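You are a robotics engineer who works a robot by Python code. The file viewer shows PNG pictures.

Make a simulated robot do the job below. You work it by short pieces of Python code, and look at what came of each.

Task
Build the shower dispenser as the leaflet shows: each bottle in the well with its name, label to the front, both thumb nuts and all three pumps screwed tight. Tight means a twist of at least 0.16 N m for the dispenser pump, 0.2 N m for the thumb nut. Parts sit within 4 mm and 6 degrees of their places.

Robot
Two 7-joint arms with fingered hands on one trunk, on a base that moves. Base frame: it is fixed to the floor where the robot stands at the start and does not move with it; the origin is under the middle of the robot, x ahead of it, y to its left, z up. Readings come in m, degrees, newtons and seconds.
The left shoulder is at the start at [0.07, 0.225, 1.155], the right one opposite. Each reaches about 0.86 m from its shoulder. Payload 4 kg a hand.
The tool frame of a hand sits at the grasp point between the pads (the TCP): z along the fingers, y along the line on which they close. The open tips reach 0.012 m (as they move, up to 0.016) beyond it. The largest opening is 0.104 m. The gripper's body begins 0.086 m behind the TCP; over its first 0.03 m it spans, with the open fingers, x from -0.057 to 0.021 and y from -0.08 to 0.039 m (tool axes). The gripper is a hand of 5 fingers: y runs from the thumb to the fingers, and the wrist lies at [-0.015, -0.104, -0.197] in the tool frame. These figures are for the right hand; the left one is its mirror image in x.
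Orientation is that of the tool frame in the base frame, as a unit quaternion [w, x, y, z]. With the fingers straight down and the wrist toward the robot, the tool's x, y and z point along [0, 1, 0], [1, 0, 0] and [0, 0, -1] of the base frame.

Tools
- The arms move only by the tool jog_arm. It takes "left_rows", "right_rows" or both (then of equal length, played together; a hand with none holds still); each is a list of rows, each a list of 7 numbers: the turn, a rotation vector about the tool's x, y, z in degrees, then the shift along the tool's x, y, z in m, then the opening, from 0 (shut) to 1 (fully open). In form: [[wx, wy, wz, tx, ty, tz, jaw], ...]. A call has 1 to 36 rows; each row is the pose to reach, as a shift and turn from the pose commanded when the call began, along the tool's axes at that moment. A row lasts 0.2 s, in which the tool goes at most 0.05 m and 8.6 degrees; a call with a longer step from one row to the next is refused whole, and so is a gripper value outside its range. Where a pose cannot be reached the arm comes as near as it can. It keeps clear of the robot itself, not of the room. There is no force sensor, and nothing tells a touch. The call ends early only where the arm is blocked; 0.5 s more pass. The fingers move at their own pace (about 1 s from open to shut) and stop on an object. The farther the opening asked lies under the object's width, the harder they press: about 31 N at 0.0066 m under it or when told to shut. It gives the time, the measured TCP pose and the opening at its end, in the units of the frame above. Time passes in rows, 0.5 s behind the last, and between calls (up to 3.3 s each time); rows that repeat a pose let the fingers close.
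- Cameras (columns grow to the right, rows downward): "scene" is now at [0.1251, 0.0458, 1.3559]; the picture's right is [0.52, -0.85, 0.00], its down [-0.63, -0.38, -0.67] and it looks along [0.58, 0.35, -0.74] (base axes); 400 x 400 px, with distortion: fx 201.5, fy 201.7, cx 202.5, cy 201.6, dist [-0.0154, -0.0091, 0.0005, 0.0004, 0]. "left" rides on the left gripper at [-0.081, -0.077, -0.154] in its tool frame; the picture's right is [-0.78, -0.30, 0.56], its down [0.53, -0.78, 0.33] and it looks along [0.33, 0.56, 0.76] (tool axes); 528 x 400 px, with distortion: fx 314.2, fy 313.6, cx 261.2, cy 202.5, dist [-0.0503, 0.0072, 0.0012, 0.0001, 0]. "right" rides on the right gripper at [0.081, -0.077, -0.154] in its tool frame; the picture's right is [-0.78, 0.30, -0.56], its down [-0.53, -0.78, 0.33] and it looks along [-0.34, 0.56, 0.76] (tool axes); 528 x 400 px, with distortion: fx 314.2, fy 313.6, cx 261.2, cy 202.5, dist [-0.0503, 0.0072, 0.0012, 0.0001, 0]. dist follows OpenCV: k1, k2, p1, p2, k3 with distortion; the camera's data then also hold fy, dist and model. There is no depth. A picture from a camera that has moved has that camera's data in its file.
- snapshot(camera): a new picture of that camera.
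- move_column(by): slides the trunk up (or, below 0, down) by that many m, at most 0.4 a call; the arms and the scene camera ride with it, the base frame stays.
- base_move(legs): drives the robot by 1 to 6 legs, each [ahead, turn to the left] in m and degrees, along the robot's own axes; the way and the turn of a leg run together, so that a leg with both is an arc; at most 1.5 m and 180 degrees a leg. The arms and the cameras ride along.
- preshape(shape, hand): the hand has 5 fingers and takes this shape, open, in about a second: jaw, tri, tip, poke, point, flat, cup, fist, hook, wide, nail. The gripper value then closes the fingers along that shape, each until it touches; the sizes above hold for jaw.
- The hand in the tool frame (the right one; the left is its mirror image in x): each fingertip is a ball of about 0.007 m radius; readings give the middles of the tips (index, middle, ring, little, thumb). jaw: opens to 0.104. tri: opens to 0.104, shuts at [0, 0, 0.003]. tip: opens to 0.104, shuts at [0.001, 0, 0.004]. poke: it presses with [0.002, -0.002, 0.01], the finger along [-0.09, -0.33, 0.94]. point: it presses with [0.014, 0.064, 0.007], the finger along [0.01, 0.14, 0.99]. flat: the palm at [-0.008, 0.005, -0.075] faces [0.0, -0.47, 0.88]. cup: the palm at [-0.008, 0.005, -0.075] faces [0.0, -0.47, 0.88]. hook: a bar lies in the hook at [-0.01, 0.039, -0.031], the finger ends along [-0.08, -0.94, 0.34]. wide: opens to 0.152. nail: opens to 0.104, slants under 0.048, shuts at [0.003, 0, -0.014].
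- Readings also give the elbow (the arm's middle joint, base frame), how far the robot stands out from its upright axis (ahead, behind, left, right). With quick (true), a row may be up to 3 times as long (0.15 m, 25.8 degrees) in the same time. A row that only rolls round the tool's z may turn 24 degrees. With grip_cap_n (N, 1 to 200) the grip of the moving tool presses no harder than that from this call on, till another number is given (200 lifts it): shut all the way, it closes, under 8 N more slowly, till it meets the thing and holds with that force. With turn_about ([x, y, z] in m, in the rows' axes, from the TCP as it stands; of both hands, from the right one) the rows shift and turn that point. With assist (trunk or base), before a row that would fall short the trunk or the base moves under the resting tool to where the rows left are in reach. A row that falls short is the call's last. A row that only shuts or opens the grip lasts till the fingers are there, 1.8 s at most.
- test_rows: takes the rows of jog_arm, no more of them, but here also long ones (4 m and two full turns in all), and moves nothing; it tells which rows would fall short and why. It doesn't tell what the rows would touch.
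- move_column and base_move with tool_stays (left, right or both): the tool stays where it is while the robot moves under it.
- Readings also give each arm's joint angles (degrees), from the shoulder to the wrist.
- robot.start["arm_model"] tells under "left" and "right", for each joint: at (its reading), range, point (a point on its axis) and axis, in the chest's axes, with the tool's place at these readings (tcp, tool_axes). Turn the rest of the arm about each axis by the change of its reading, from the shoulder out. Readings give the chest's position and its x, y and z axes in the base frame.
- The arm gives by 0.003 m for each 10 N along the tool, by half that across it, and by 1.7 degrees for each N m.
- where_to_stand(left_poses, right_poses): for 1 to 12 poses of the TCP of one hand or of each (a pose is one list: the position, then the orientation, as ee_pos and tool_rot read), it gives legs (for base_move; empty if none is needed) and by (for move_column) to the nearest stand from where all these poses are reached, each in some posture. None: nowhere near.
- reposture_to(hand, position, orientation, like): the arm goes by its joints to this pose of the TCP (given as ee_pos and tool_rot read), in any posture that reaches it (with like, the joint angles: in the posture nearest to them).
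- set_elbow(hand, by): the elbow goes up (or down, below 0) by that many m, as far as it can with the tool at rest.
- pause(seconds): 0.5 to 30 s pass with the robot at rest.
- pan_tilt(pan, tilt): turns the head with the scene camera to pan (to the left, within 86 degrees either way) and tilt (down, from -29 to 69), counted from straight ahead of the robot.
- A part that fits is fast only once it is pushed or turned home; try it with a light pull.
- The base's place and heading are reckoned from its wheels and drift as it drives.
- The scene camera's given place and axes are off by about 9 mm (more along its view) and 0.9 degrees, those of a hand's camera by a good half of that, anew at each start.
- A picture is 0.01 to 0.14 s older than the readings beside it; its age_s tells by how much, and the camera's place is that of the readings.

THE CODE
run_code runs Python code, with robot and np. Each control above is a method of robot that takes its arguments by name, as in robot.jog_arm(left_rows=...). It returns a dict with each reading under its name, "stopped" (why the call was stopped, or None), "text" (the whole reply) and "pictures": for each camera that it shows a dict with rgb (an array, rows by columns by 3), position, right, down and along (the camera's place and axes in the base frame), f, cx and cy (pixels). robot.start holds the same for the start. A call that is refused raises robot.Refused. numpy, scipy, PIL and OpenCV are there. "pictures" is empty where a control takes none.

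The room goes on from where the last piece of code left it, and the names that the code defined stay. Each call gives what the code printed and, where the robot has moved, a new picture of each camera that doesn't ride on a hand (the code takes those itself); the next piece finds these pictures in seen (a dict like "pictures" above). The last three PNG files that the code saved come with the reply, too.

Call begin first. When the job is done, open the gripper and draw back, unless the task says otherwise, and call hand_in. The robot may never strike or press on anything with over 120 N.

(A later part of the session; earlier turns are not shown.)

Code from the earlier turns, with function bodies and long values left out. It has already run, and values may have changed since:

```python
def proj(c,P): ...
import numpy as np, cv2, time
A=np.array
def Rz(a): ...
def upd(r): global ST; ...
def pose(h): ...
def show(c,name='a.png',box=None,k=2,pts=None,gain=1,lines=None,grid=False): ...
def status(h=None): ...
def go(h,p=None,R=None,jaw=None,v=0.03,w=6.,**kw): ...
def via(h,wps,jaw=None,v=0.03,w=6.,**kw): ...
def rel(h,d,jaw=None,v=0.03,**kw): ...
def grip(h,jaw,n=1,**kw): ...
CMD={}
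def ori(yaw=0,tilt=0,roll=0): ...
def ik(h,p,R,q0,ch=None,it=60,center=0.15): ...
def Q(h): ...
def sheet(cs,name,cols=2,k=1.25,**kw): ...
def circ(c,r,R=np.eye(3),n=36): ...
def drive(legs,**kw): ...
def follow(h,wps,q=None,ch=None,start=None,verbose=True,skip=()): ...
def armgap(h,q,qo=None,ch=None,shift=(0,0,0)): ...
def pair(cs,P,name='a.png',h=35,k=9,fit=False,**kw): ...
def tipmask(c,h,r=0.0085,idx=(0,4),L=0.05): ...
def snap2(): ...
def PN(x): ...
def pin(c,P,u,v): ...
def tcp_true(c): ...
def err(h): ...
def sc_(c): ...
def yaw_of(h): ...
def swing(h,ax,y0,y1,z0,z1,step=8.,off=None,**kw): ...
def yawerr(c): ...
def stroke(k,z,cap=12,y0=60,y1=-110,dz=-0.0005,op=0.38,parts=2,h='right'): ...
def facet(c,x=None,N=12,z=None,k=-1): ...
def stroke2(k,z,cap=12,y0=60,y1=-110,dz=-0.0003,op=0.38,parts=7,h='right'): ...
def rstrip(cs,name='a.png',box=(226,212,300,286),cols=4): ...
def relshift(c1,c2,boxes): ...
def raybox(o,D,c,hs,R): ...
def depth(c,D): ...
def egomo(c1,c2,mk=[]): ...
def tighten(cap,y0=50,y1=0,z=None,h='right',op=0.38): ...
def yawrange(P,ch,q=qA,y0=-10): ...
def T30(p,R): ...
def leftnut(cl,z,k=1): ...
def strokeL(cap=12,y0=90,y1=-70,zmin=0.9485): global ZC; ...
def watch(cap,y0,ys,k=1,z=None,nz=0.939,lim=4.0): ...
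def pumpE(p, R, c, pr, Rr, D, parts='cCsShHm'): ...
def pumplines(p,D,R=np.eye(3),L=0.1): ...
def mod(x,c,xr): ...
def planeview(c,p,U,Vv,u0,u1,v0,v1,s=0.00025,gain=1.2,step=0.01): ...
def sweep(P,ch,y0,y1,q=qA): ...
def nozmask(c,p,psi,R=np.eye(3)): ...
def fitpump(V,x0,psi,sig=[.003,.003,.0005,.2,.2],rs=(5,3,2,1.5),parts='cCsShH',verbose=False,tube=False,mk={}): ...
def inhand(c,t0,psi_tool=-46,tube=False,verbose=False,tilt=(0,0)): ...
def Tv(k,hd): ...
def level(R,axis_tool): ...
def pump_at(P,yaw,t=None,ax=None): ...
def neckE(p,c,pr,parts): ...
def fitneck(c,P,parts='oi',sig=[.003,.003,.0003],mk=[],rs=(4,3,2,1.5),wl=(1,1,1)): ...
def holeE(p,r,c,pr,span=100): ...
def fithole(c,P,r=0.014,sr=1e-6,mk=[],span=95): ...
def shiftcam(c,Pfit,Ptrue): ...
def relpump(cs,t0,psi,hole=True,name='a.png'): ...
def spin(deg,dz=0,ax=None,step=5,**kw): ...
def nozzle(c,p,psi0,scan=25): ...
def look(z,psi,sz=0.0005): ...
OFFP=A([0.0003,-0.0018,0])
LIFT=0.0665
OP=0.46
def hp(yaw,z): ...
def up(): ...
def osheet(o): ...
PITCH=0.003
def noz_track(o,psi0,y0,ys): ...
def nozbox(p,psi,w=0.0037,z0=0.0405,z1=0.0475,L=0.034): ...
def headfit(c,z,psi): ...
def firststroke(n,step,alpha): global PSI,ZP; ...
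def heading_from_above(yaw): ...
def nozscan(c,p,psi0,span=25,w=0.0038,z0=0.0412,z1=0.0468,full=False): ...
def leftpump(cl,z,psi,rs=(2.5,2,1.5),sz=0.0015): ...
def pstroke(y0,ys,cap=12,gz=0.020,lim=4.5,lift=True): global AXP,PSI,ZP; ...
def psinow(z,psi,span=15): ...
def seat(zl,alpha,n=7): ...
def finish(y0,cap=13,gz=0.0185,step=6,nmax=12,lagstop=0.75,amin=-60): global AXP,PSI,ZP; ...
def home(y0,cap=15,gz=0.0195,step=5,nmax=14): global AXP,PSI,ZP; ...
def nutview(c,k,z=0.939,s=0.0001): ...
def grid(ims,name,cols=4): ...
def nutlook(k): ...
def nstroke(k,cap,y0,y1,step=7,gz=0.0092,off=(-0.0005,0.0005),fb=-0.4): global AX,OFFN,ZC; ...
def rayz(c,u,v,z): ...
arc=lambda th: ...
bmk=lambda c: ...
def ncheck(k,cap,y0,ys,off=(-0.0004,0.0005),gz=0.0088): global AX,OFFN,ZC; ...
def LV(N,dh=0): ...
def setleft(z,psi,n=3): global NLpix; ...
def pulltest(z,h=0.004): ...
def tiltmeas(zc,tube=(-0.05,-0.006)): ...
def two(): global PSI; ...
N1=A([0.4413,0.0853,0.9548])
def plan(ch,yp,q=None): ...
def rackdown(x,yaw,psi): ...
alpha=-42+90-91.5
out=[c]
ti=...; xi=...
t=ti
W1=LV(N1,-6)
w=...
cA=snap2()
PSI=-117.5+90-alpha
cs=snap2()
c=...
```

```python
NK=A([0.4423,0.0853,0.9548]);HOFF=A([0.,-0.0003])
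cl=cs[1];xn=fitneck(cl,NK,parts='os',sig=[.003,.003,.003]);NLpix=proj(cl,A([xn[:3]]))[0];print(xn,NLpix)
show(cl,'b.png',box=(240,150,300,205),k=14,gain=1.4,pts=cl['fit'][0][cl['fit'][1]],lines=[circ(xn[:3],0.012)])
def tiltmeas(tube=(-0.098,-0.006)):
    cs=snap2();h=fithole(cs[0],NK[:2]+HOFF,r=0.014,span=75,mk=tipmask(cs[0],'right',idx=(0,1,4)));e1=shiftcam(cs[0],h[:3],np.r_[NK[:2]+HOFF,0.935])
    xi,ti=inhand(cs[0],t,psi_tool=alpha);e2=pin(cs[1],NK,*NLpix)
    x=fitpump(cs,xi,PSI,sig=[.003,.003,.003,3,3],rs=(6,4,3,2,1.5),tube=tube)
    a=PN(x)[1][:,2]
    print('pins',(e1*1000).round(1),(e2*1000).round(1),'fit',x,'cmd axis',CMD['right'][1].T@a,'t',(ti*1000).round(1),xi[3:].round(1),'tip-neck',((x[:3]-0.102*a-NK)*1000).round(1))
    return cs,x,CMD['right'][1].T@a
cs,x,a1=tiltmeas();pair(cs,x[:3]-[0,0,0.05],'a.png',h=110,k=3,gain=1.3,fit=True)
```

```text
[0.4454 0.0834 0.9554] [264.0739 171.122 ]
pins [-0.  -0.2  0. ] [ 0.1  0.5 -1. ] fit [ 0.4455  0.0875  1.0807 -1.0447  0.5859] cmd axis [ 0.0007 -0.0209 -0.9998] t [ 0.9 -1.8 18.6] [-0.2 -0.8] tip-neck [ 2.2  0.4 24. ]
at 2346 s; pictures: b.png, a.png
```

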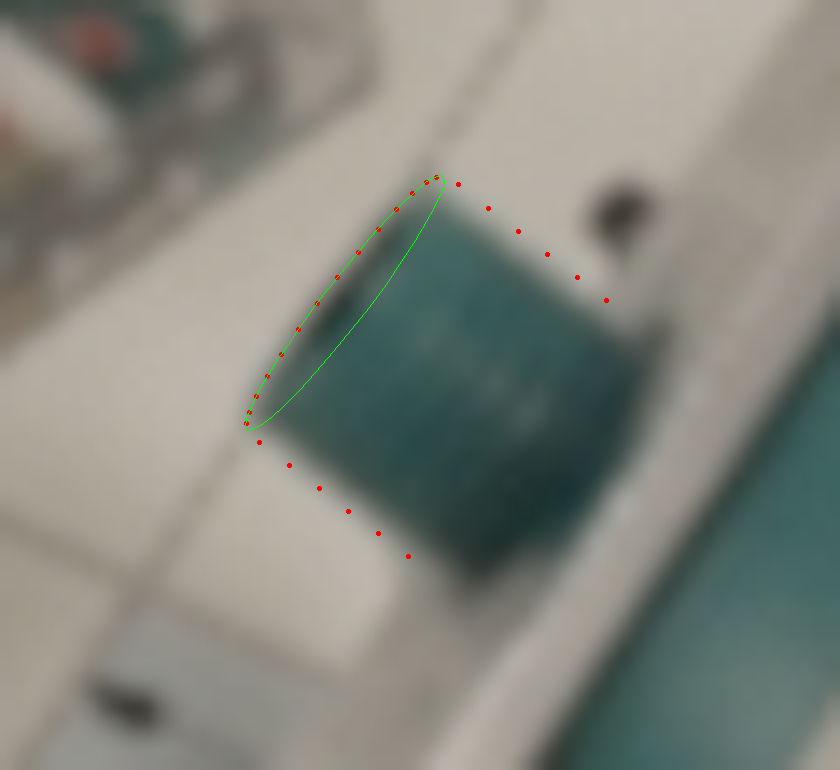

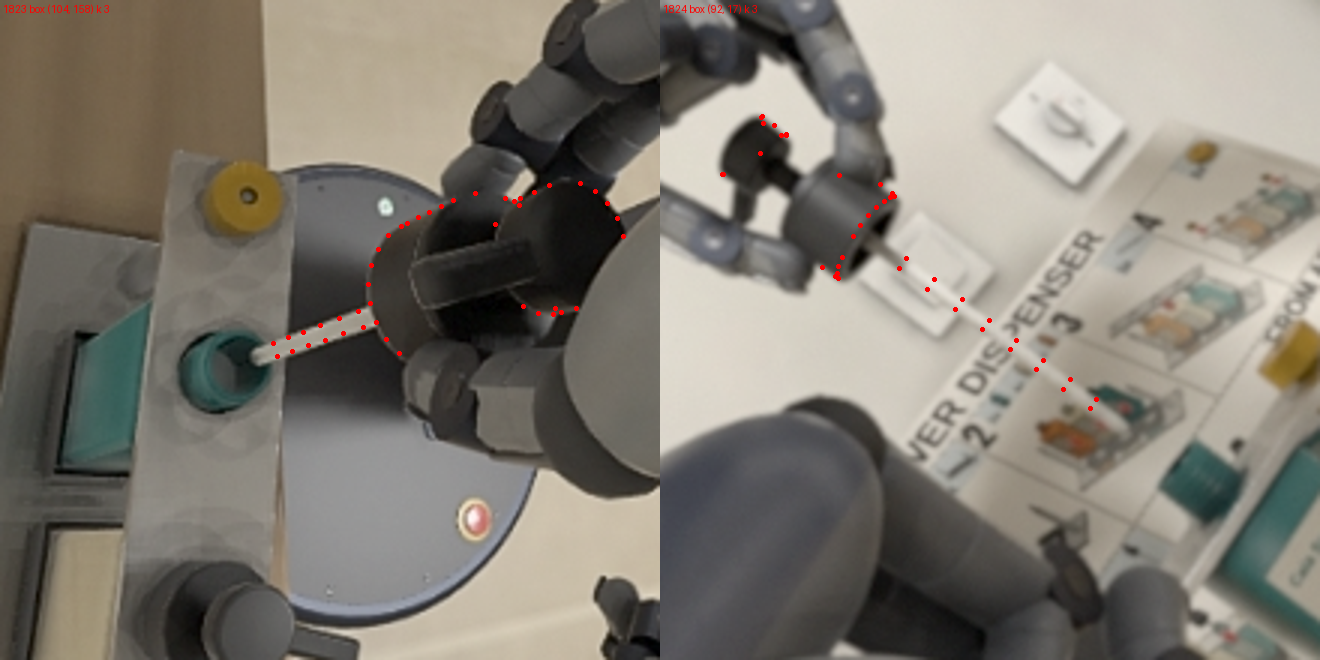

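```python
def relevel(x,a,z,gain=0.8):
    p,R=CMD['right'];Pc=p+R@t;aw=R@a;aw=aw*gain+A([0,0,1.])*(1-gain);aw/=np.linalg.norm(aw)
    R2=level(R,R.T@aw);go('right',Pc+A([NK[0]-x[0],NK[1]-x[1],z-x[2]])-R2@t,R2,v=0.004,w=1)
relevel(x,a1,1.064)
cs,x,a1=tiltmeas();pair(cs,NK+[0,0,0.01],'b.png',h=45,k=6,gain=1.3,fit=True)
tip=x[:3]-0.102*PN(x)[1][:,2]-NK
if np.linalg.norm(tip[:2])<0.0035:
    rel('right',[0,0,-0.02],v=0.004);rel('right',[0,0,-0.03],v=0.008)
    cs,x,a1=tiltmeas(tube=(-0.052,-0.006));pair(cs,x[:3]-[0,0,0.015],'a.png',h=85,k=4,gain=1.3,fit=True)
```

```text
pins [ 1.1 -0.4 -0.4] [ 0.1  0.5 -1. ] fit [ 0.4426  0.0849  1.0644 -0.4584  0.058 ] cmd axis [-0.0023 -0.0243 -0.9997] t [ 1.  -2.  17.9] [-0. -0.] tip-neck [ 0.2 -1.2  7.6]
pins [ 0.3  0.6 -0.2] [-0.2 -0.3 -0.1] fit [ 0.4414  0.0848  1.0123 -0.2116 -1.3622] cmd axis [-0.0223 -0.009  -0.9997] t [ 1.2 -2.  18. ] [-0.5 -0.4] tip-neck [  1.5  -0.9 -44.5]
at 2349 s; pictures: scene, b.png, a.png
```

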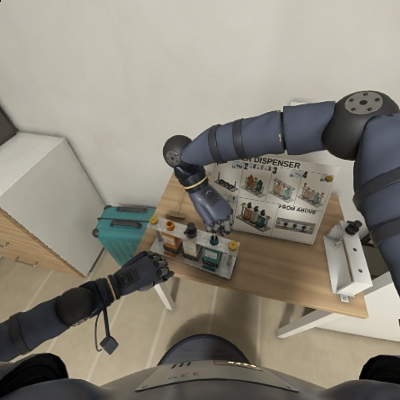

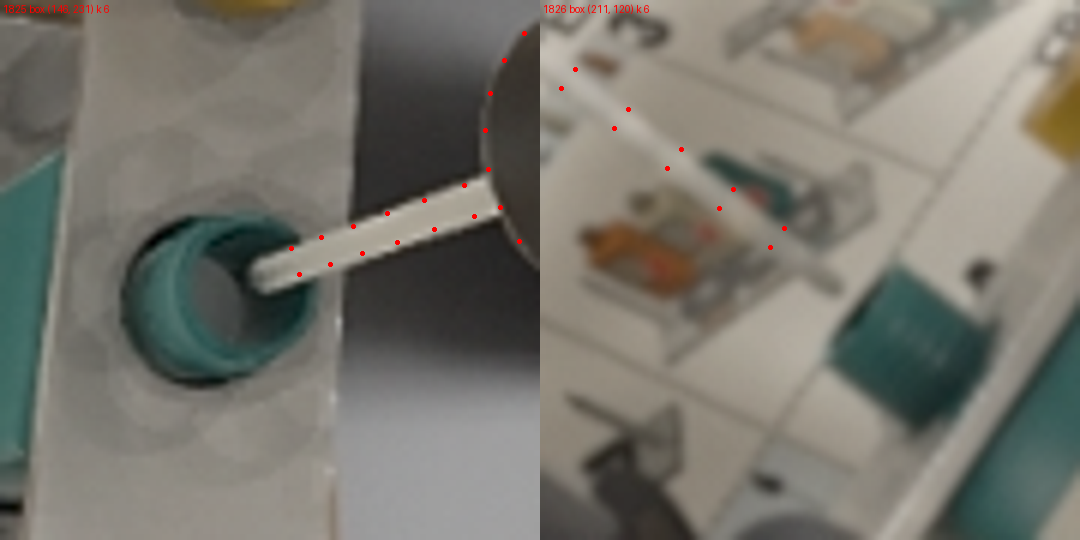

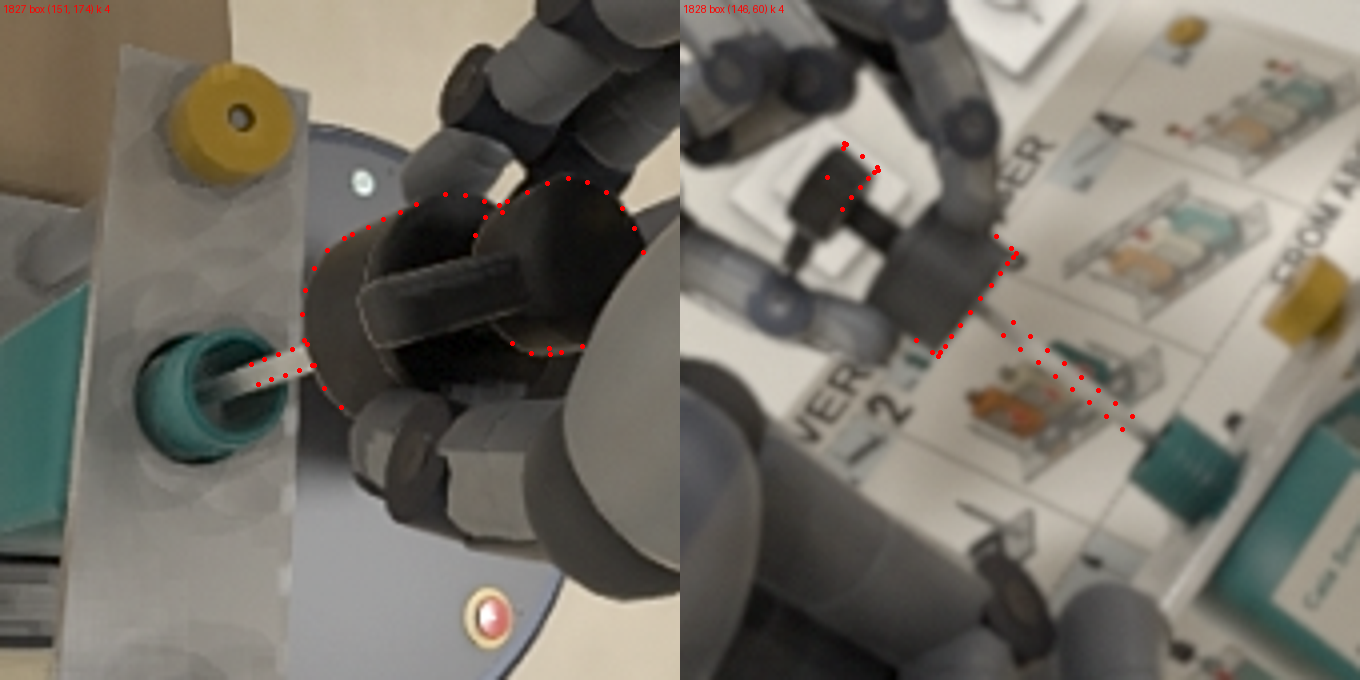

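```python
rel('right',[0.0004,0.0002,-0.04],v=0.008);rel('right',[0,0,0.9592-(x[2]-0.04)],v=0.003)
cs=snap2();xi,t=inhand(cs[0],t,psi_tool=alpha);print(xi,t,nozscan(cs[0],xi[:3],PSI,15),yaw_of('right'))
x=relpump(cs,t,PSI)
```

```text
[ 0.4428  0.0847  0.961  -0.1585  0.3387] [ 0.0007 -0.0017  0.0181] 16.0 -117.4997502835187
pins [-0.2  0.6  0. ] [-0.2 -0.3 -0.1] pump-neck mm [ 0.04 -0.23  5.72] tilt [-0.4  0.6]
at 2352 s; pictures: scene, a.png
```

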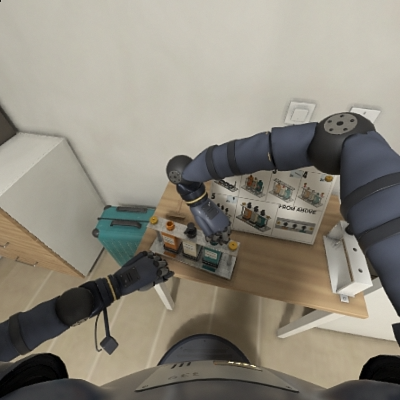

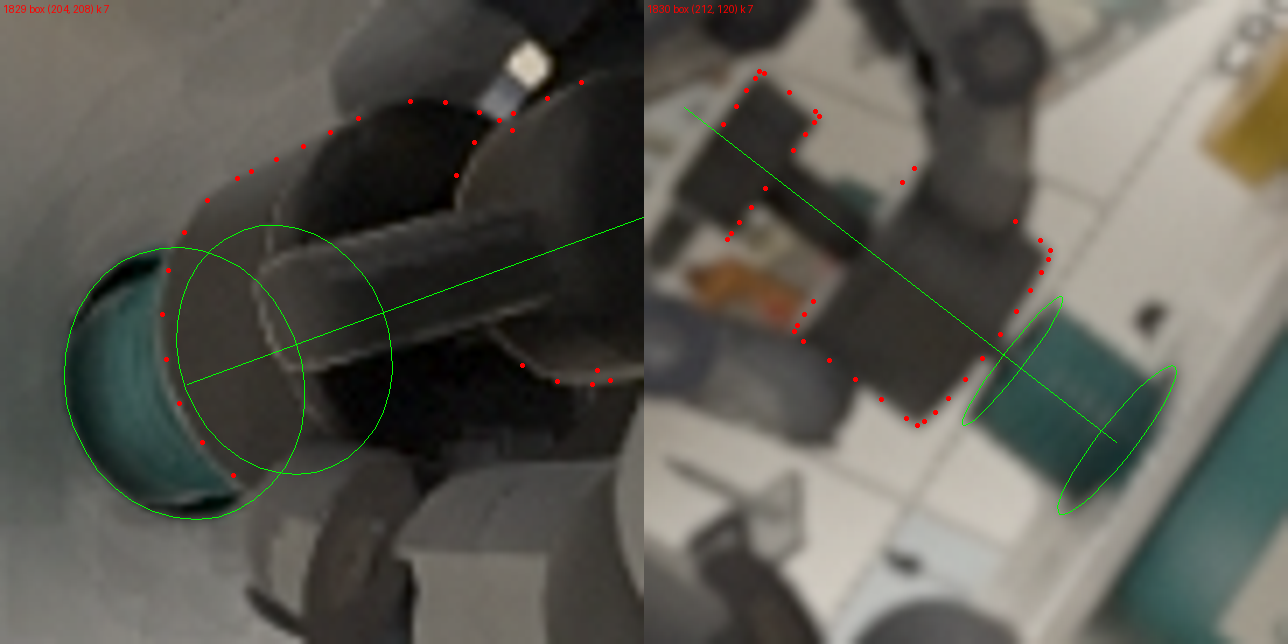

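```python
AXP=CMD['right'][0]+CMD['right'][1]@t;AXP[2]=0;print(AXP)
xl=leftpump(cs[1],0.9605,PSI,rs=(4,3,2,1.5),sz=0.003);PRE0=xl[2]-(CMD['right'][0][2]-t[2]);print(xl,PRE0)
zl,o=seat(xl[2],alpha,n=8)
pair(o[-1],NK+[0,0,0.008],'a.png',h=46,k=7,gain=1.4,fit=True)
if zl<0.9468:
    o=firststroke(3,17,alpha);pair(o[-1],NK+[0,0,0.008],'b.png',h=46,k=7,gain=1.4,fit=True)
```

```text
[0.4429 0.0845 0.    ]
[ 0.4427  0.0852  0.9605 -0.4978  0.438 ] -0.0016054432761166693
[0.4425 0.0853 0.9573] -3.2 pre -0.2 err [-1.3  1.9  0.3] in hand [ 0.7 -1.8 18.1] [-0.   0.3]
[0.4425 0.0851 0.9545] -2.9 pre -0.0 err [-0.9 -0.3  0.2] in hand [ 0.6 -1.7 18.1] [-0.1  0.6]
[0.4427 0.0852 0.9519] -2.6 pre 0.4 err [-1.6  0.5 -0.1] in hand [ 1.5 -3.1 17.3] [ 0.9 -0.7]
[0.4426 0.0852 0.9483] -3.6 pre -0.2 err [-1.4  0.7 -0.2] in hand [ 1.4 -3.3 17.4] [ 1.1 -1. ]
[0.4428 0.0856 0.946 ] -2.3 pre -0.5 err [-0.6  1.6 -0.9] in hand [ 1.2 -3.1 17.3] [ 0.8 -0.3]
[0.4428 0.0855 0.9444] -1.6 pre -0.1 err [ 0.2 -0.2 -0.3] in hand [ 1.2 -3.2 17.2] [ 1.2 -0.3]
[0.4429 0.0857 0.9426] -1.8 pre 0.1 err [-0.7 -0.   0.7] in hand [ 1.7 -2.6 17.2] [ 0.4 -0.7]
[0.4427 0.0854 0.944 ] 1.4 pre 3.5 err [-1.   0.   2.4] in hand [ 1.8 -2.3 16.6] [ 0.4 -1.2]
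-134 [0.4427 0.0854 0.9439] err [-0.7  1.5  1.8] [-0.09 -0.17  0.32] in hand [ 1.6 -1.6 16.9] [-0.5 -0.7] [  92.    1. -118.   75.  -58.   93.   35.]
-151 [0.4428 0.0855 0.9439] err [-1.5  1.8  2.2] [-0.21 -0.18  0.42] in hand [ 1.6 -1.9 16.6] [-0.6 -0.5] [  92.    4. -117.   75.  -53.   88.   46.]
-168 [0.4424 0.0848 0.9436] err [-1.9  1.   2.1] [-0.23 -0.03  0.33] in hand [ 1.  -2.9 16.9] [ 0.2 -1.5] [  91.    9. -116.   76.  -49.   82.   58.]
pull [0.4424 0.0847 0.944 ] [-1.7 -0.4 -1.9]
open 0.9440477129594087 [0.4427 0.0849 0.9443]
at 2364 s; pictures: scene, a.png, b.png
```

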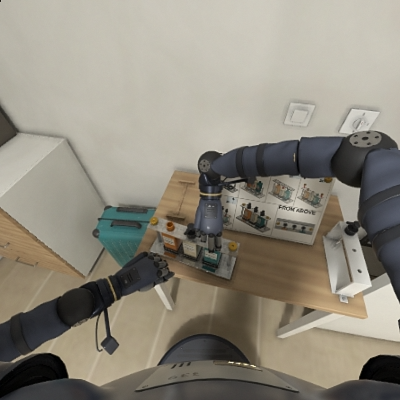

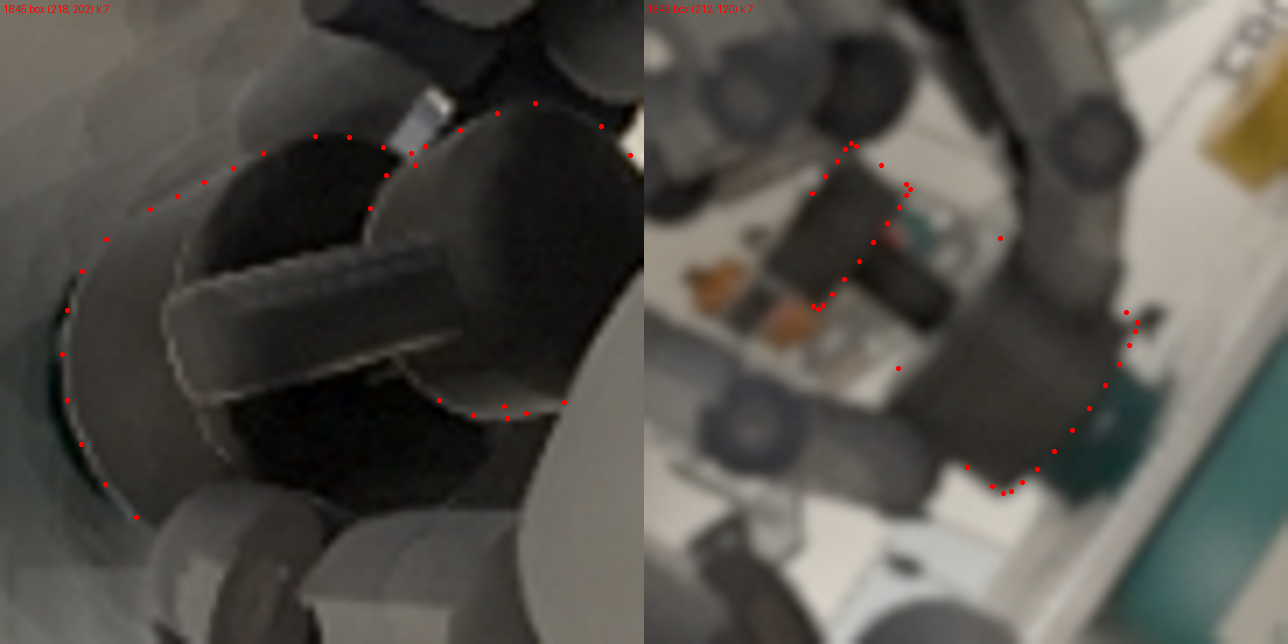

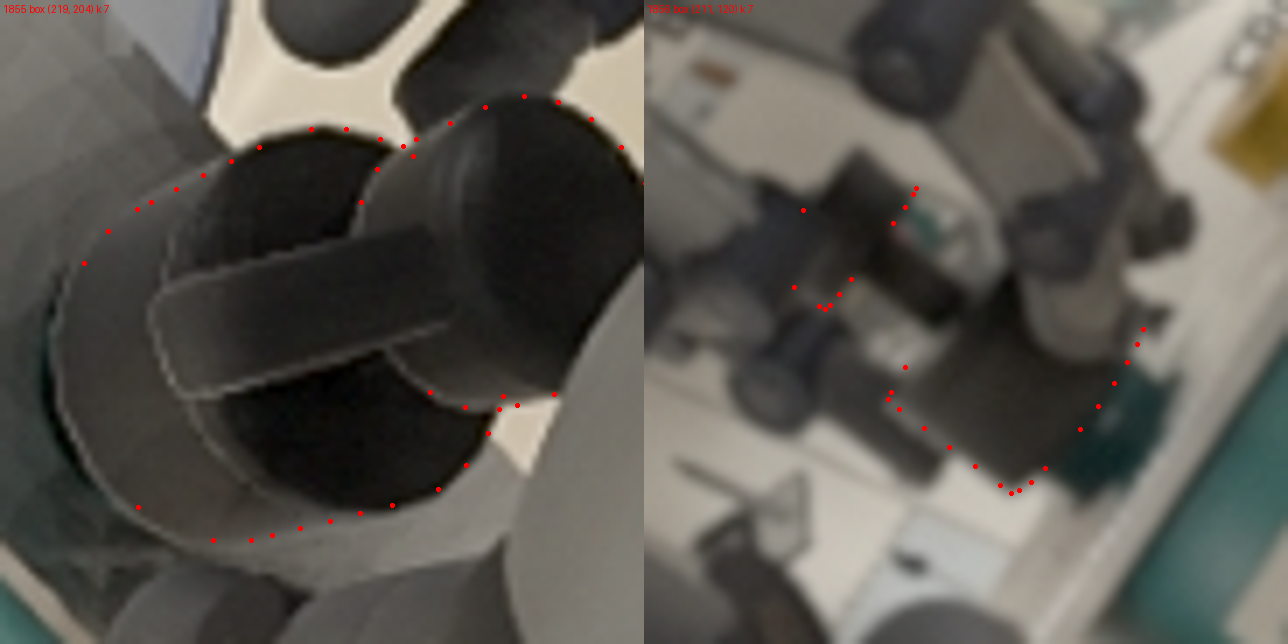

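```python
PSI=325.5;ZP=0.9441;AXP=A([0.4435,0.0849,0.])
grip('right',OP);p,R=CMD['right'];go('right',A([p[0],p[1],ZP+LIFT]),R,v=0.012);go('right',*hp(-165,ZP+LIFT),v=0.005)
o=pstroke(48,[-20,-85,-148],cap=11,gz=0.0205)
y0=min(50,PSI-90+20);o2=pstroke(y0,[-50,-148],cap=11,gz=0.0185)
PSI=psinow(ZP,PSI-3,15)[0]%360;print('PSI',PSI)
sheet([k[0] for k in (o[0],o[2],o2[0],o2[-1])],'s.png',k=1.8,box=(150,90,440,350),gain=1.6)
```

```text
alpha 172 psi 325.5 z 0.9435 (exp 0.9441) in tool [ 0.3 -2.  19.1] axis [0.4433 0.0844] yawerr 0.07
   -20 z 0.9434 err [-0.5  0.9 -0.4] [-0.23  0.11  0.11] [[8.9, 16.3], [-9.1, 18.3], [0.6, -23.5]]
   -85 z 0.9431 err [-0.1  0.1 -1.7] [-0.06 -0.1   0.16] [[8.9, 16.3], [-9.1, 18.3], [0.8, -21.4]]
   -148 z 0.9425 err [-0.1 -1.1 -1.1] [ 0.1  -0.2   0.14] [[8.1, 16.9], [-7.8, 17.9], [0.0, -23.1]]
  open z 0.9419 (exp 0.9425) springback [-0.557  0.338  1.425  0.035 -0.033 -0.057] psi 129.5
alpha 10 psi 128.5 z 0.9420 (exp 0.9423) in tool [ 0.7 -2.5 19.1] axis [0.4434 0.0844] yawerr 0.19
   -50 z 0.9419 err [ 0.5  0.1 -0.7] [ 0.08 -0.14  0.23] [[8.9, 19.5], [-9.7, 17.8], [-0.2, -22.6]]
   -148 z 0.9411 err [-0.6  0.  -0.4] [-0.15 -0.21  0.03] [[8.9, 19.5], [-9.7, 17.8], [-0.2, -22.6]]
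  open z 0.9405 (exp 0.9407) springback [ 0.257 -1.097  1.077  0.035  0.016  0.025] psi -69.0
PSI 292.0
at 2413 s; pictures: scene, s.png
```

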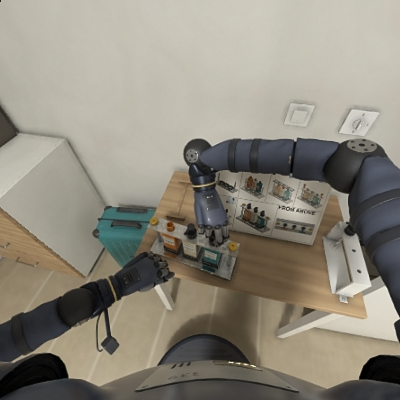

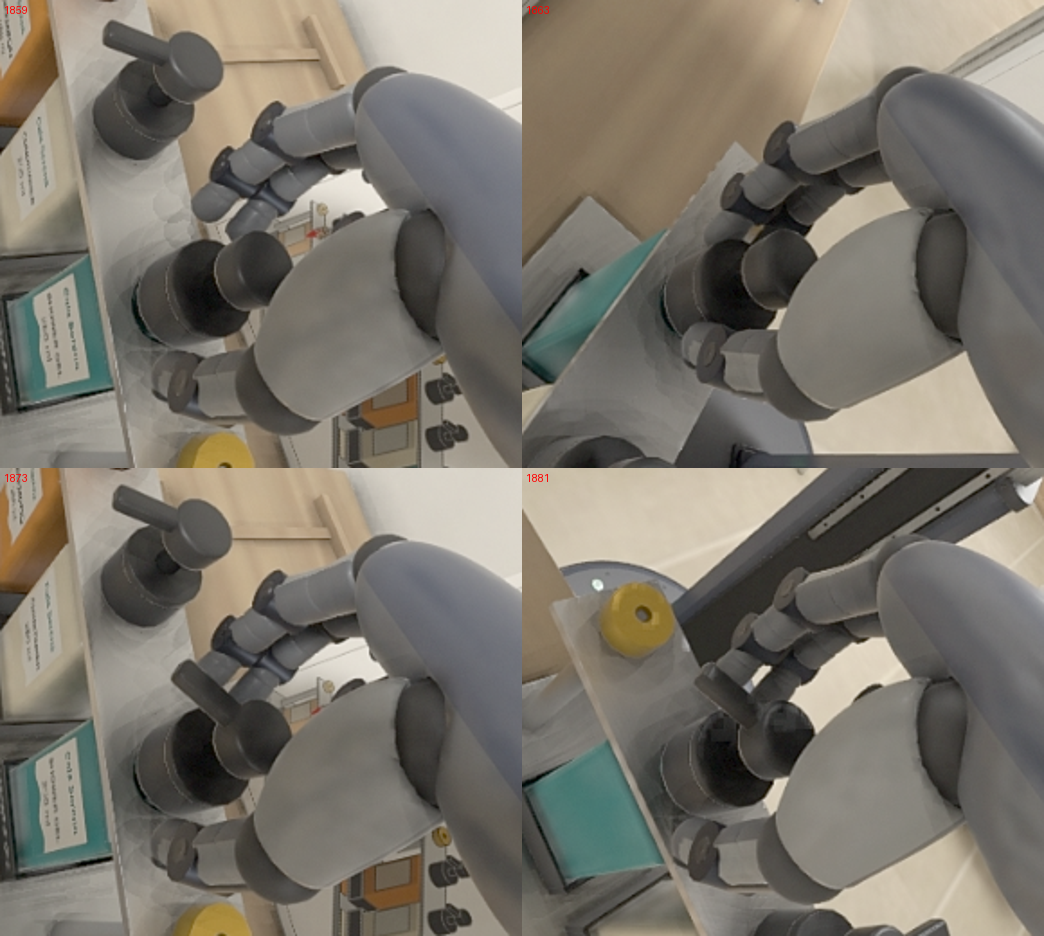

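```python
o=pstroke(48,[-50,-148],cap=11,gz=0.0205)
y0=min(50,PSI-90+18);o2=pstroke(y0,[-60,-148],cap=11,gz=0.0185)
PSI=psinow(ZP,PSI-3,15)[0]%360;print('PSI',PSI)
def endstroke(y0,psi1,cap=14,gz=0.020,step=6,nmax=14,amin=168):
    global PSI,ZP,AXP
    al=(y0+90-PSI+90)%360-90;assert 205<=al<=240,al
    swing('right',AXP,yaw_of('right'),y0,ZP+LIFT,ZP+LIFT,off=OFFP)
    go('right',*hp(y0,ZP+0.034),v=0.01)
    cs,xl,x,d=look(ZP,PSI);AXP[:2]=0.5*AXP[:2]+0.5*d[:2];dz=d[2]-x[2]
    go('right',*hp(y0,ZP+dz+gz),v=0.005)
    cs,xl,x,d=look(ZP,PSI);t=pose('right')[1].T@(x[:3]-tcp_true(cs[0]));out=[cs]
    print(f'alpha {al} z {xl[2]:.4f} in tool {(t*1000).round(1)}')
    grip('right',0.0,grip_cap_n=cap);dg=psi1-PSI;spin(dg,PITCH*dg/360);PSI=psi1;ZP+=PITCH*dg/360
    e0=err('right');print('  base',e0[0].round(1),e0[1].round(2),(A(ST['right_fingertips'])[[0,1,4],:2]*1000).round(1).tolist());n=0
    for i in range(nmax):
        spin(-step,-0.003*step/360*0.7,step=3,tol=0.012);PSI-=step
        cs=snap2();out.append(cs);T=A(ST['right_fingertips']);e=err('right')
        print('  yaw',round(yaw_of('right'),1),'psi if free',PSI,'err',e[0].round(1),'yawerr',round(e[1][2],2),(T[[0,1,4],:2]*1000).round(1).tolist())
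        if n or T[4,0]<-0.002: n+=1
        if np.linalg.norm((e[0]-e0[0])[:2])>3.5 or e[1][2]>0.8 or T[4,0]<-0.0048 or n>=5: break
    robot.pause(seconds=0.5);ca=snap2();grip('right',OP);cs=snap2();out.append(cs)
    print(f'  springback',egomo(ca[0],cs[0])[0],'yawerr',err('right')[1][2].round(2))
    up();return out
```

```text
alpha 206 psi 292.0 z 0.9403 (exp 0.9406) in tool [ 0.6 -2.5 19.8] axis [0.4436 0.0847] yawerr 0.07
   -50 z 0.9410 err [-1.3  0.3 -0.6] [0.   0.   0.39] [[9.2, 19.7], [-9.5, 17.9], [0.8, -21.2]]
   -148 z 0.9397 err [-0.4  0.6 -1.3] [-0.2  -0.1   0.25] [[9.2, 19.7], [-9.1, 17.8], [0.8, -21.2]]
  open z 0.9386 (exp 0.9390) springback [-0.324 -0.742  1.511  0.244  0.042  0.078] psi 96.0
alpha 18 psi 102.5 z 0.9391 (exp 0.9389) in tool [-0.4 -1.7 17.8] axis [0.4436 0.0844] yawerr -0.01
   -60 z 0.9386 err [-1.6  0.5 -0.8] [0.04 0.11 0.18] [[9.3, 18.3], [-9.6, 16.9], [0.3, -23.2]]
   -148 z 0.9378 err [-0.9  0.5  0.3] [0.   0.   0.03] [[9.3, 17.4], [-8.8, 16.1], [-0.6, -23.2]]
  open z 0.9367 (exp 0.9374) springback [ 0.272  0.127 -0.161  0.011 -0.057 -0.042] psi -68.0
PSI 292.0
at 2455 s; pictures: scene
```

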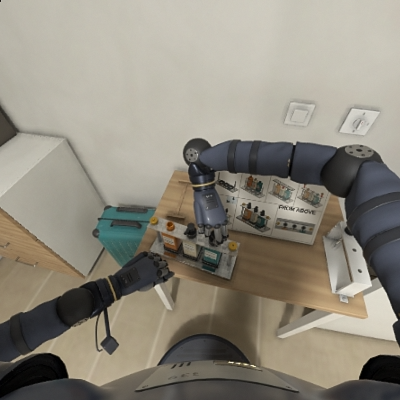

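```python
o=endstroke(56,208)
swing('right',AXP,yaw_of('right'),55,ZP+LIFT,ZP+LIFT,off=OFFP)
p,c,pp=psinow(ZP,180,40);print(p,pp)
u,v=proj(c,A([pp+[0,0,0.04]]))[0].astype(int)
show(c,'c.png',box=(u-60,v-60,u+60,v+60),k=7,gain=2,lines=nozbox(pp,p));
```

```text
alpha 214.0 z 0.9369 in tool [ 0.1 -1.5 20.6]
  base [-2.   2.1  0.2] [ 0.11 -0.01  0.15] [[8.3, 18.5], [-9.1, 17.8], [-0.1, -21.5]]
  yaw -34.0 psi if free 202 err [-2.1  2.4  0. ] yawerr 0.15 [[8.3, 18.5], [-9.1, 17.8], [-0.1, -21.5]]
  yaw -40.0 psi if free 196 err [-1.1 -1.  -0.1] yawerr 0.4 [[9.1, 16.8], [-9.1, 17.8], [-0.9, -21.9]]
  yaw -46.0 psi if free 190 err [-0.6 -0.8 -0.3] yawerr 0.33 [[9.9, 17.0], [-8.2, 18.4], [-2.6, -22.4]]
  yaw -52.0 psi if free 184 err [-0.3 -0.6 -0.1] yawerr 0.67 [[9.9, 17.0], [-8.2, 18.4], [-2.6, -22.4]]
  yaw -58.0 psi if free 178 err [ 0.5  1.  -1.2] yawerr 0.78 [[9.9, 17.0], [-9.3, 18.4], [-1.1, -21.8]]
  yaw -64.0 psi if free 172 err [-1.9  0.5 -0.1] yawerr 0.69 [[8.2, 18.1], [-9.1, 18.2], [0.8, -21.9]]
  yaw -70.0 psi if free 166 err [-1.8  0.8 -0.2] yawerr 0.94 [[8.2, 18.1], [-8.8, 16.5], [-1.2, -22.9]]
  springback [ 1.568 -0.624  0.573  0.05  -0.098 -0.596] yawerr 0.29
193.5 [0.4422 0.086  0.9381]
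at 2481 s; pictures: scene, c.png
```

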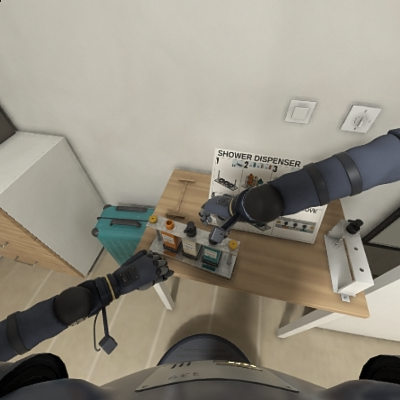

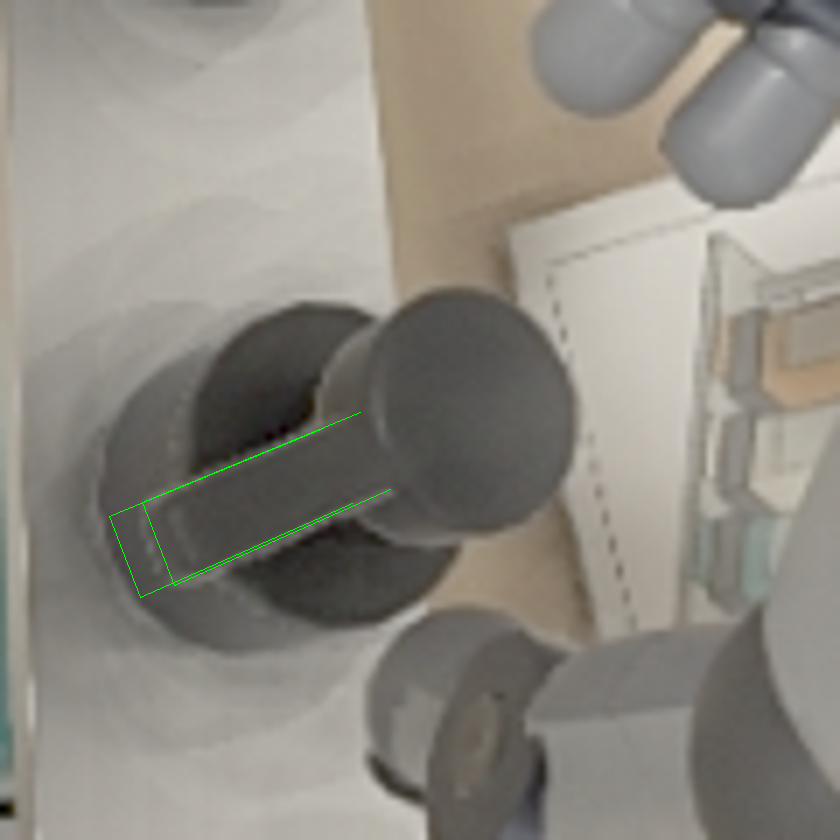

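```python
def readpsi(y,p0,span=20):
    global PSI
    swing('right',AXP,yaw_of('right'),y,ZP+LIFT,ZP+LIFT,off=OFFP) if abs(yaw_of('right')-y)>0.5 else None
    p,c,pp=psinow(ZP,p0,span);u,v=proj(c,A([pp+[0,0,0.04]]))[0].astype(int)
    show(c,'c.png',box=(u-60,v-60,u+60,v+60),k=6,gain=2,lines=nozbox(pp,p));PSI=p%360;print('read psi',PSI);return p
PSI=193.5;ZP=0.9366
o=pstroke(-66,[-56,-46,-36,-20,48],cap=15,gz=0.0205)
readpsi(-148,295)
o=pstroke(-148,[-50,48],cap=11,gz=0.0185)
readpsi(48,PSI,15)
```

```text
alpha 190 psi 193.5 z 0.9362 (exp 0.9366) in tool [ 0.4 -1.5 19.7] axis [0.4434 0.0839] yawerr 0.18
   -56 z 0.9378 err [-2.   0.4 -0.6] [ 0.04 -0.25 -0.24] [[9.3, 17.9], [-9.2, 16.0], [2.2, -21.6]]
   -46 z 0.9373 err [-0.1 -0.3 -0.8] [ 0.11 -0.02  0.01] [[9.3, 17.9], [-8.7, 17.0], [-1.2, -22.9]]
   -36 z 0.9375 err [ 0.1 -0.6 -0.9] [-0.14 -0.21  0.2 ] [[7.3, 18.3], [-8.7, 15.7], [-0.1, -23.0]]
   -20 z 0.9364 err [-1.3 -0.5 -0.8] [-0.34 -0.    0.  ] [[10.0, 18.3], [-8.7, 15.7], [0.3, -21.6]]
   48 z 0.9381 err [-0.7  0.  -0.1] [ 0.38 -0.15  0.07] [[9.0, 17.2], [-8.7, 15.7], [0.3, -21.6]]
  open z 0.9368 (exp 0.9375) springback [-0.149  1.058  1.307 -0.069  0.09   0.054] psi 307.5
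read psi 304.5
alpha -2 psi 304.0 z 0.9368 (exp 0.9373) in tool [ 1.  -1.6 17.3] axis [0.4435 0.0845] yawerr 0.14
   -50 z 0.9395 err [-1.4 -0.3  0.5] [-0.08  0.14  0.14] [[8.5, 16.9], [-9.1, 17.7], [-0.7, -24.4]]
   48 z 0.9395 err [-0.4  0.3  0.8] [-0.25 -0.04  0.41] [[8.5, 16.9], [-8.8, 16.7], [-0.2, -23.8]]
  open z 0.9394 (exp 0.9390) springback [-0.009  0.195 -0.185  0.025 -0.006  0.021] psi 497.5
read psi 136.5
at 2522 s; pictures: scene, c.png
```

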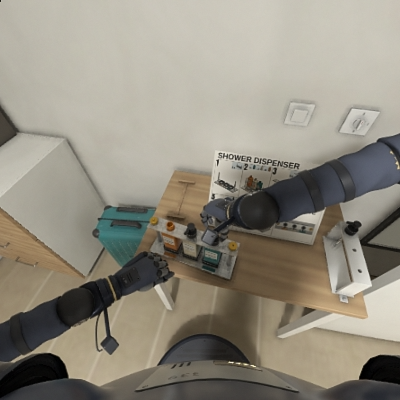

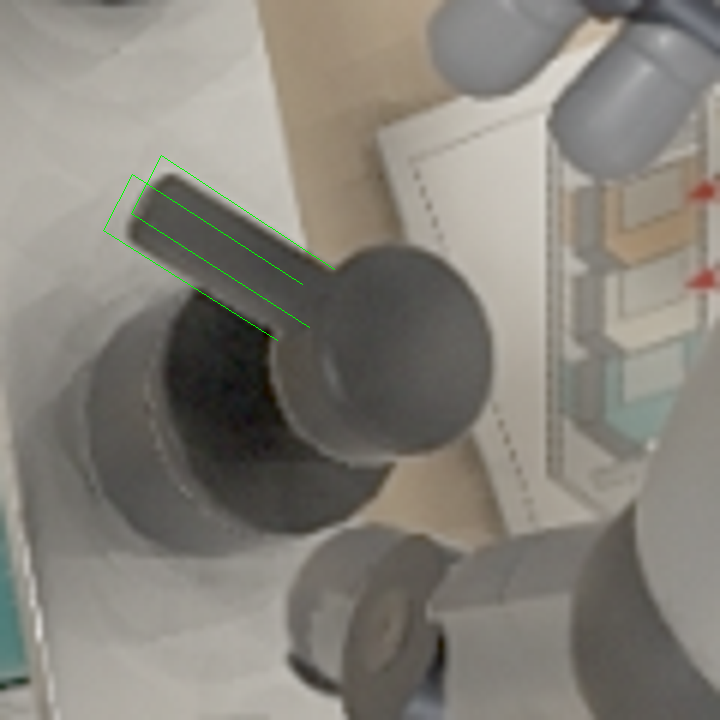

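```python
o=pstroke(-138,[-45,48],cap=11,gz=0.0205)
o=pstroke(-148,[-50,48],cap=11,gz=0.0185)
readpsi(48,PSI,15)
y0=max(-122,PSI-90+170-360);o=pstroke(y0,[-40,50],cap=11,gz=0.0205)
readpsi(-140,PSI,15)
```

```text
alpha 176 psi 136.5 z 0.9392 (exp 0.9391) in tool [ 0.2 -1.6 20.6] axis [0.4428 0.0847] yawerr 0.09
   -45 z 0.9404 err [-1.3  0.4  0.2] [-0.11  0.02 -0.  ] [[9.0, 16.8], [-8.7, 17.6], [1.7, -23.5]]
   48 z 0.9416 err [-1.5  0.  -0.3] [-0.12 -0.22  0.07] [[10.0, 17.0], [-8.7, 17.6], [0.0, -23.3]]
  open z 0.9407 (exp 0.9407) springback [-0.321  0.04   0.058 -0.039  0.039  0.02 ] psi 322.5
alpha -20 psi 323.5 z 0.9407 (exp 0.9407) in tool [ 1.  -2.8 16.2] axis [0.4428 0.0841] yawerr 0.14
   -50 z 0.9421 err [-0.4  1.3 -1.6] [-0.25 -0.05  0.07] [[10.6, 17.0], [-10.0, 17.7], [-0.3, -23.0]]
   48 z 0.9431 err [-1.1  0.7 -0.2] [-0.12 -0.22  0.07] [[9.0, 17.0], [-10.0, 17.7], [1.4, -22.2]]
  open z 0.9422 (exp 0.9423) springback [-0.369 -0.048  0.654 -0.04   0.054  0.049] psi 514.0
read psi 155.5
alpha 172 psi 155.5 z 0.9422 (exp 0.9423) in tool [ 1.2 -1.3 20.4] axis [0.4424 0.0846] yawerr -0.05
   -40 z 0.9430 err [-1.7  1.   0.6] [-0.43  0.19 -0.11] [[10.3, 16.9], [-8.6, 17.2], [0.7, -23.0]]
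   50 z 0.9440 err [-1.2 -0.7 -0.5] [-0.03 -0.16  0.19] [[10.3, 16.9], [-8.6, 17.2], [0.8, -22.9]]
  open z 0.9435 (exp 0.9437) springback [-0.238 -0.007  0.79   0.014  0.01   0.029] psi 327.5
read psi 325.5
at 2589 s; pictures: scene, c.png
```

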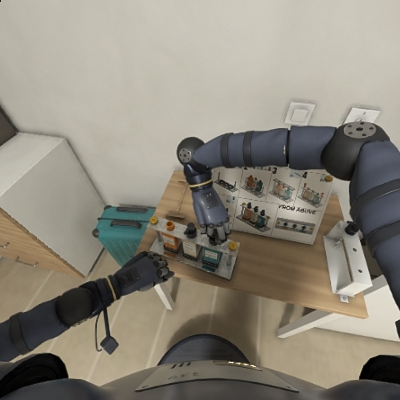

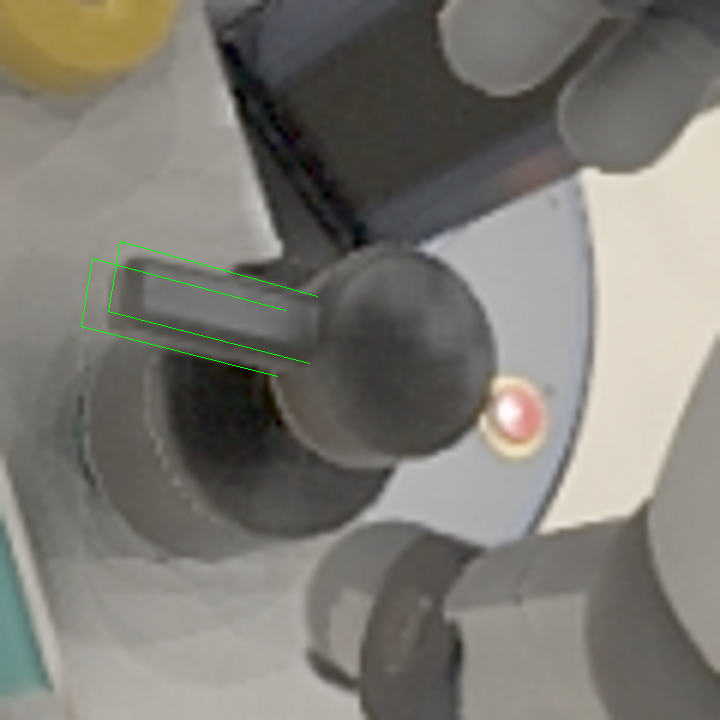

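```python
def lastgrip(y0):
    global t,alpha,PRE0,AXP
    go('right',*hp(y0,ZP+0.034),v=0.01)
    cs,xl,x,d=look(ZP,PSI);AXP[:2]=0.5*AXP[:2]+0.5*d[:2];dz=d[2]-x[2]
    go('right',*hp(y0,ZP+dz+0.018),v=0.005)
    cs,xl,x,d=look(ZP,PSI);t=pose('right')[1].T@(x[:3]-tcp_true(cs[0]));alpha=(y0+90-PSI+180)%360-180;print(PSI,nozscan(cs[0],x[:3],PSI,15),alpha,t)
    grip('right',0.0,grip_cap_n=12)
    cs=snap2();xl=leftpump(cs[1],ZP,PSI);xi,t=inhand(cs[0],t,psi_tool=alpha);print(xl,xi,t)
lastgrip(-140)
spin(45,PITCH*45/360);PSI+=45;ZP+=PITCH*45/360
for i in range(7):
    z0,z1=pulltest(ZP)
    if z1-z0>0.0027: break
    rel('right',[0,0,-0.004],v=0.002)
    spin(15,PITCH*15/360);PSI+=15;ZP+=PITCH*15/360
PSI%=360
```

```text
325.5 326.5 -15.5 [ 0.0012 -0.0024  0.0169]
[ 0.4425  0.0853  0.9442 -0.6563  0.1517] [ 0.4439  0.0863  0.9461  0.7007 -0.2297] [ 0.0021 -0.0048  0.0149]
psi 10 z 0.9443 rise 0.7 of 4, err [-0.2  0.8 -2.2]
psi 26 z 0.9447 rise 3.2 of 4, err [-2.5  1.  -0.5]
at 2598 s; pictures: scene
```

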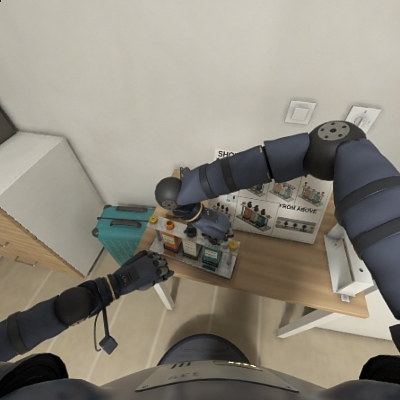

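```python
rel('right',[0,0,0.012],v=0.003);rel('right',[0,0,0.05],v=0.008)
cs=snap2();xi,t=inhand(cs[0],A([0.001,-0.002,0.0165]),psi_tool=alpha);print(t,nozscan(cs[0],xi[:3],PSI,15),PSI)
spin(-3.4-PSI);PSI=-3.4
cs,x,a1=tiltmeas(tube=(-0.05,-0.006));print(nozscan(cs[0],x[:3],PSI,15))
relevel(x,a1,1.01,gain=0.8)
cs,x,a1=tiltmeas(tube=(-0.05,-0.006));pair(cs,x[:3]-[0,0,0.015],'b.png',h=85,k=4,gain=1.3,fit=True)
rel('right',[NK[0]-x[0],NK[1]-x[1],-0.038],v=0.008);rel('right',[0,0,0.9592-(x[2]-0.038)],v=0.003)
cs=snap2();xi,t=inhand(cs[0],t,psi_tool=alpha);print(xi,t,nozscan(cs[0],xi[:3],PSI,15),yaw_of('right'))
x=relpump(cs,t,PSI)
```

```text
[ 0.0008 -0.0031  0.0156] 24.5 25.5
pins [ 0.4  0.3 -0.2] [-0.1 -0.1 -0.5] fit [0.4421 0.0871 1.0091 1.7303 1.6695] cmd axis [ 0.0373  0.0191 -0.9991] t [ 1.  -3.2 14.8] [1.  2.8] tip-neck [ -3.2   4.9 -47.6]
-6.899999999999999
pins [ 1.3  0.5 -0.6] [-0.2 -0.2 -0.6] fit [ 0.4421  0.085   1.0109 -0.7887  0.5335] cmd axis [ 0.0342 -0.0007 -0.9994] t [ 0.8 -3.4 14.9] [-0.5  2.3] tip-neck [ -1.2  -1.7 -45.9]
[ 0.4431  0.0844  0.9619 -0.7147  1.2551] [ 0.0005 -0.0026  0.0149] 0.6000000000000014 -108.91310351138586
pins [ 0.3  0.4 -0.3] [-0.1 -0.1 -0.5] pump-neck mm [ 0.38 -0.81  5.14] tilt [-0.2  0.5]
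at 2606 s; pictures: scene, b.png, a.png
```

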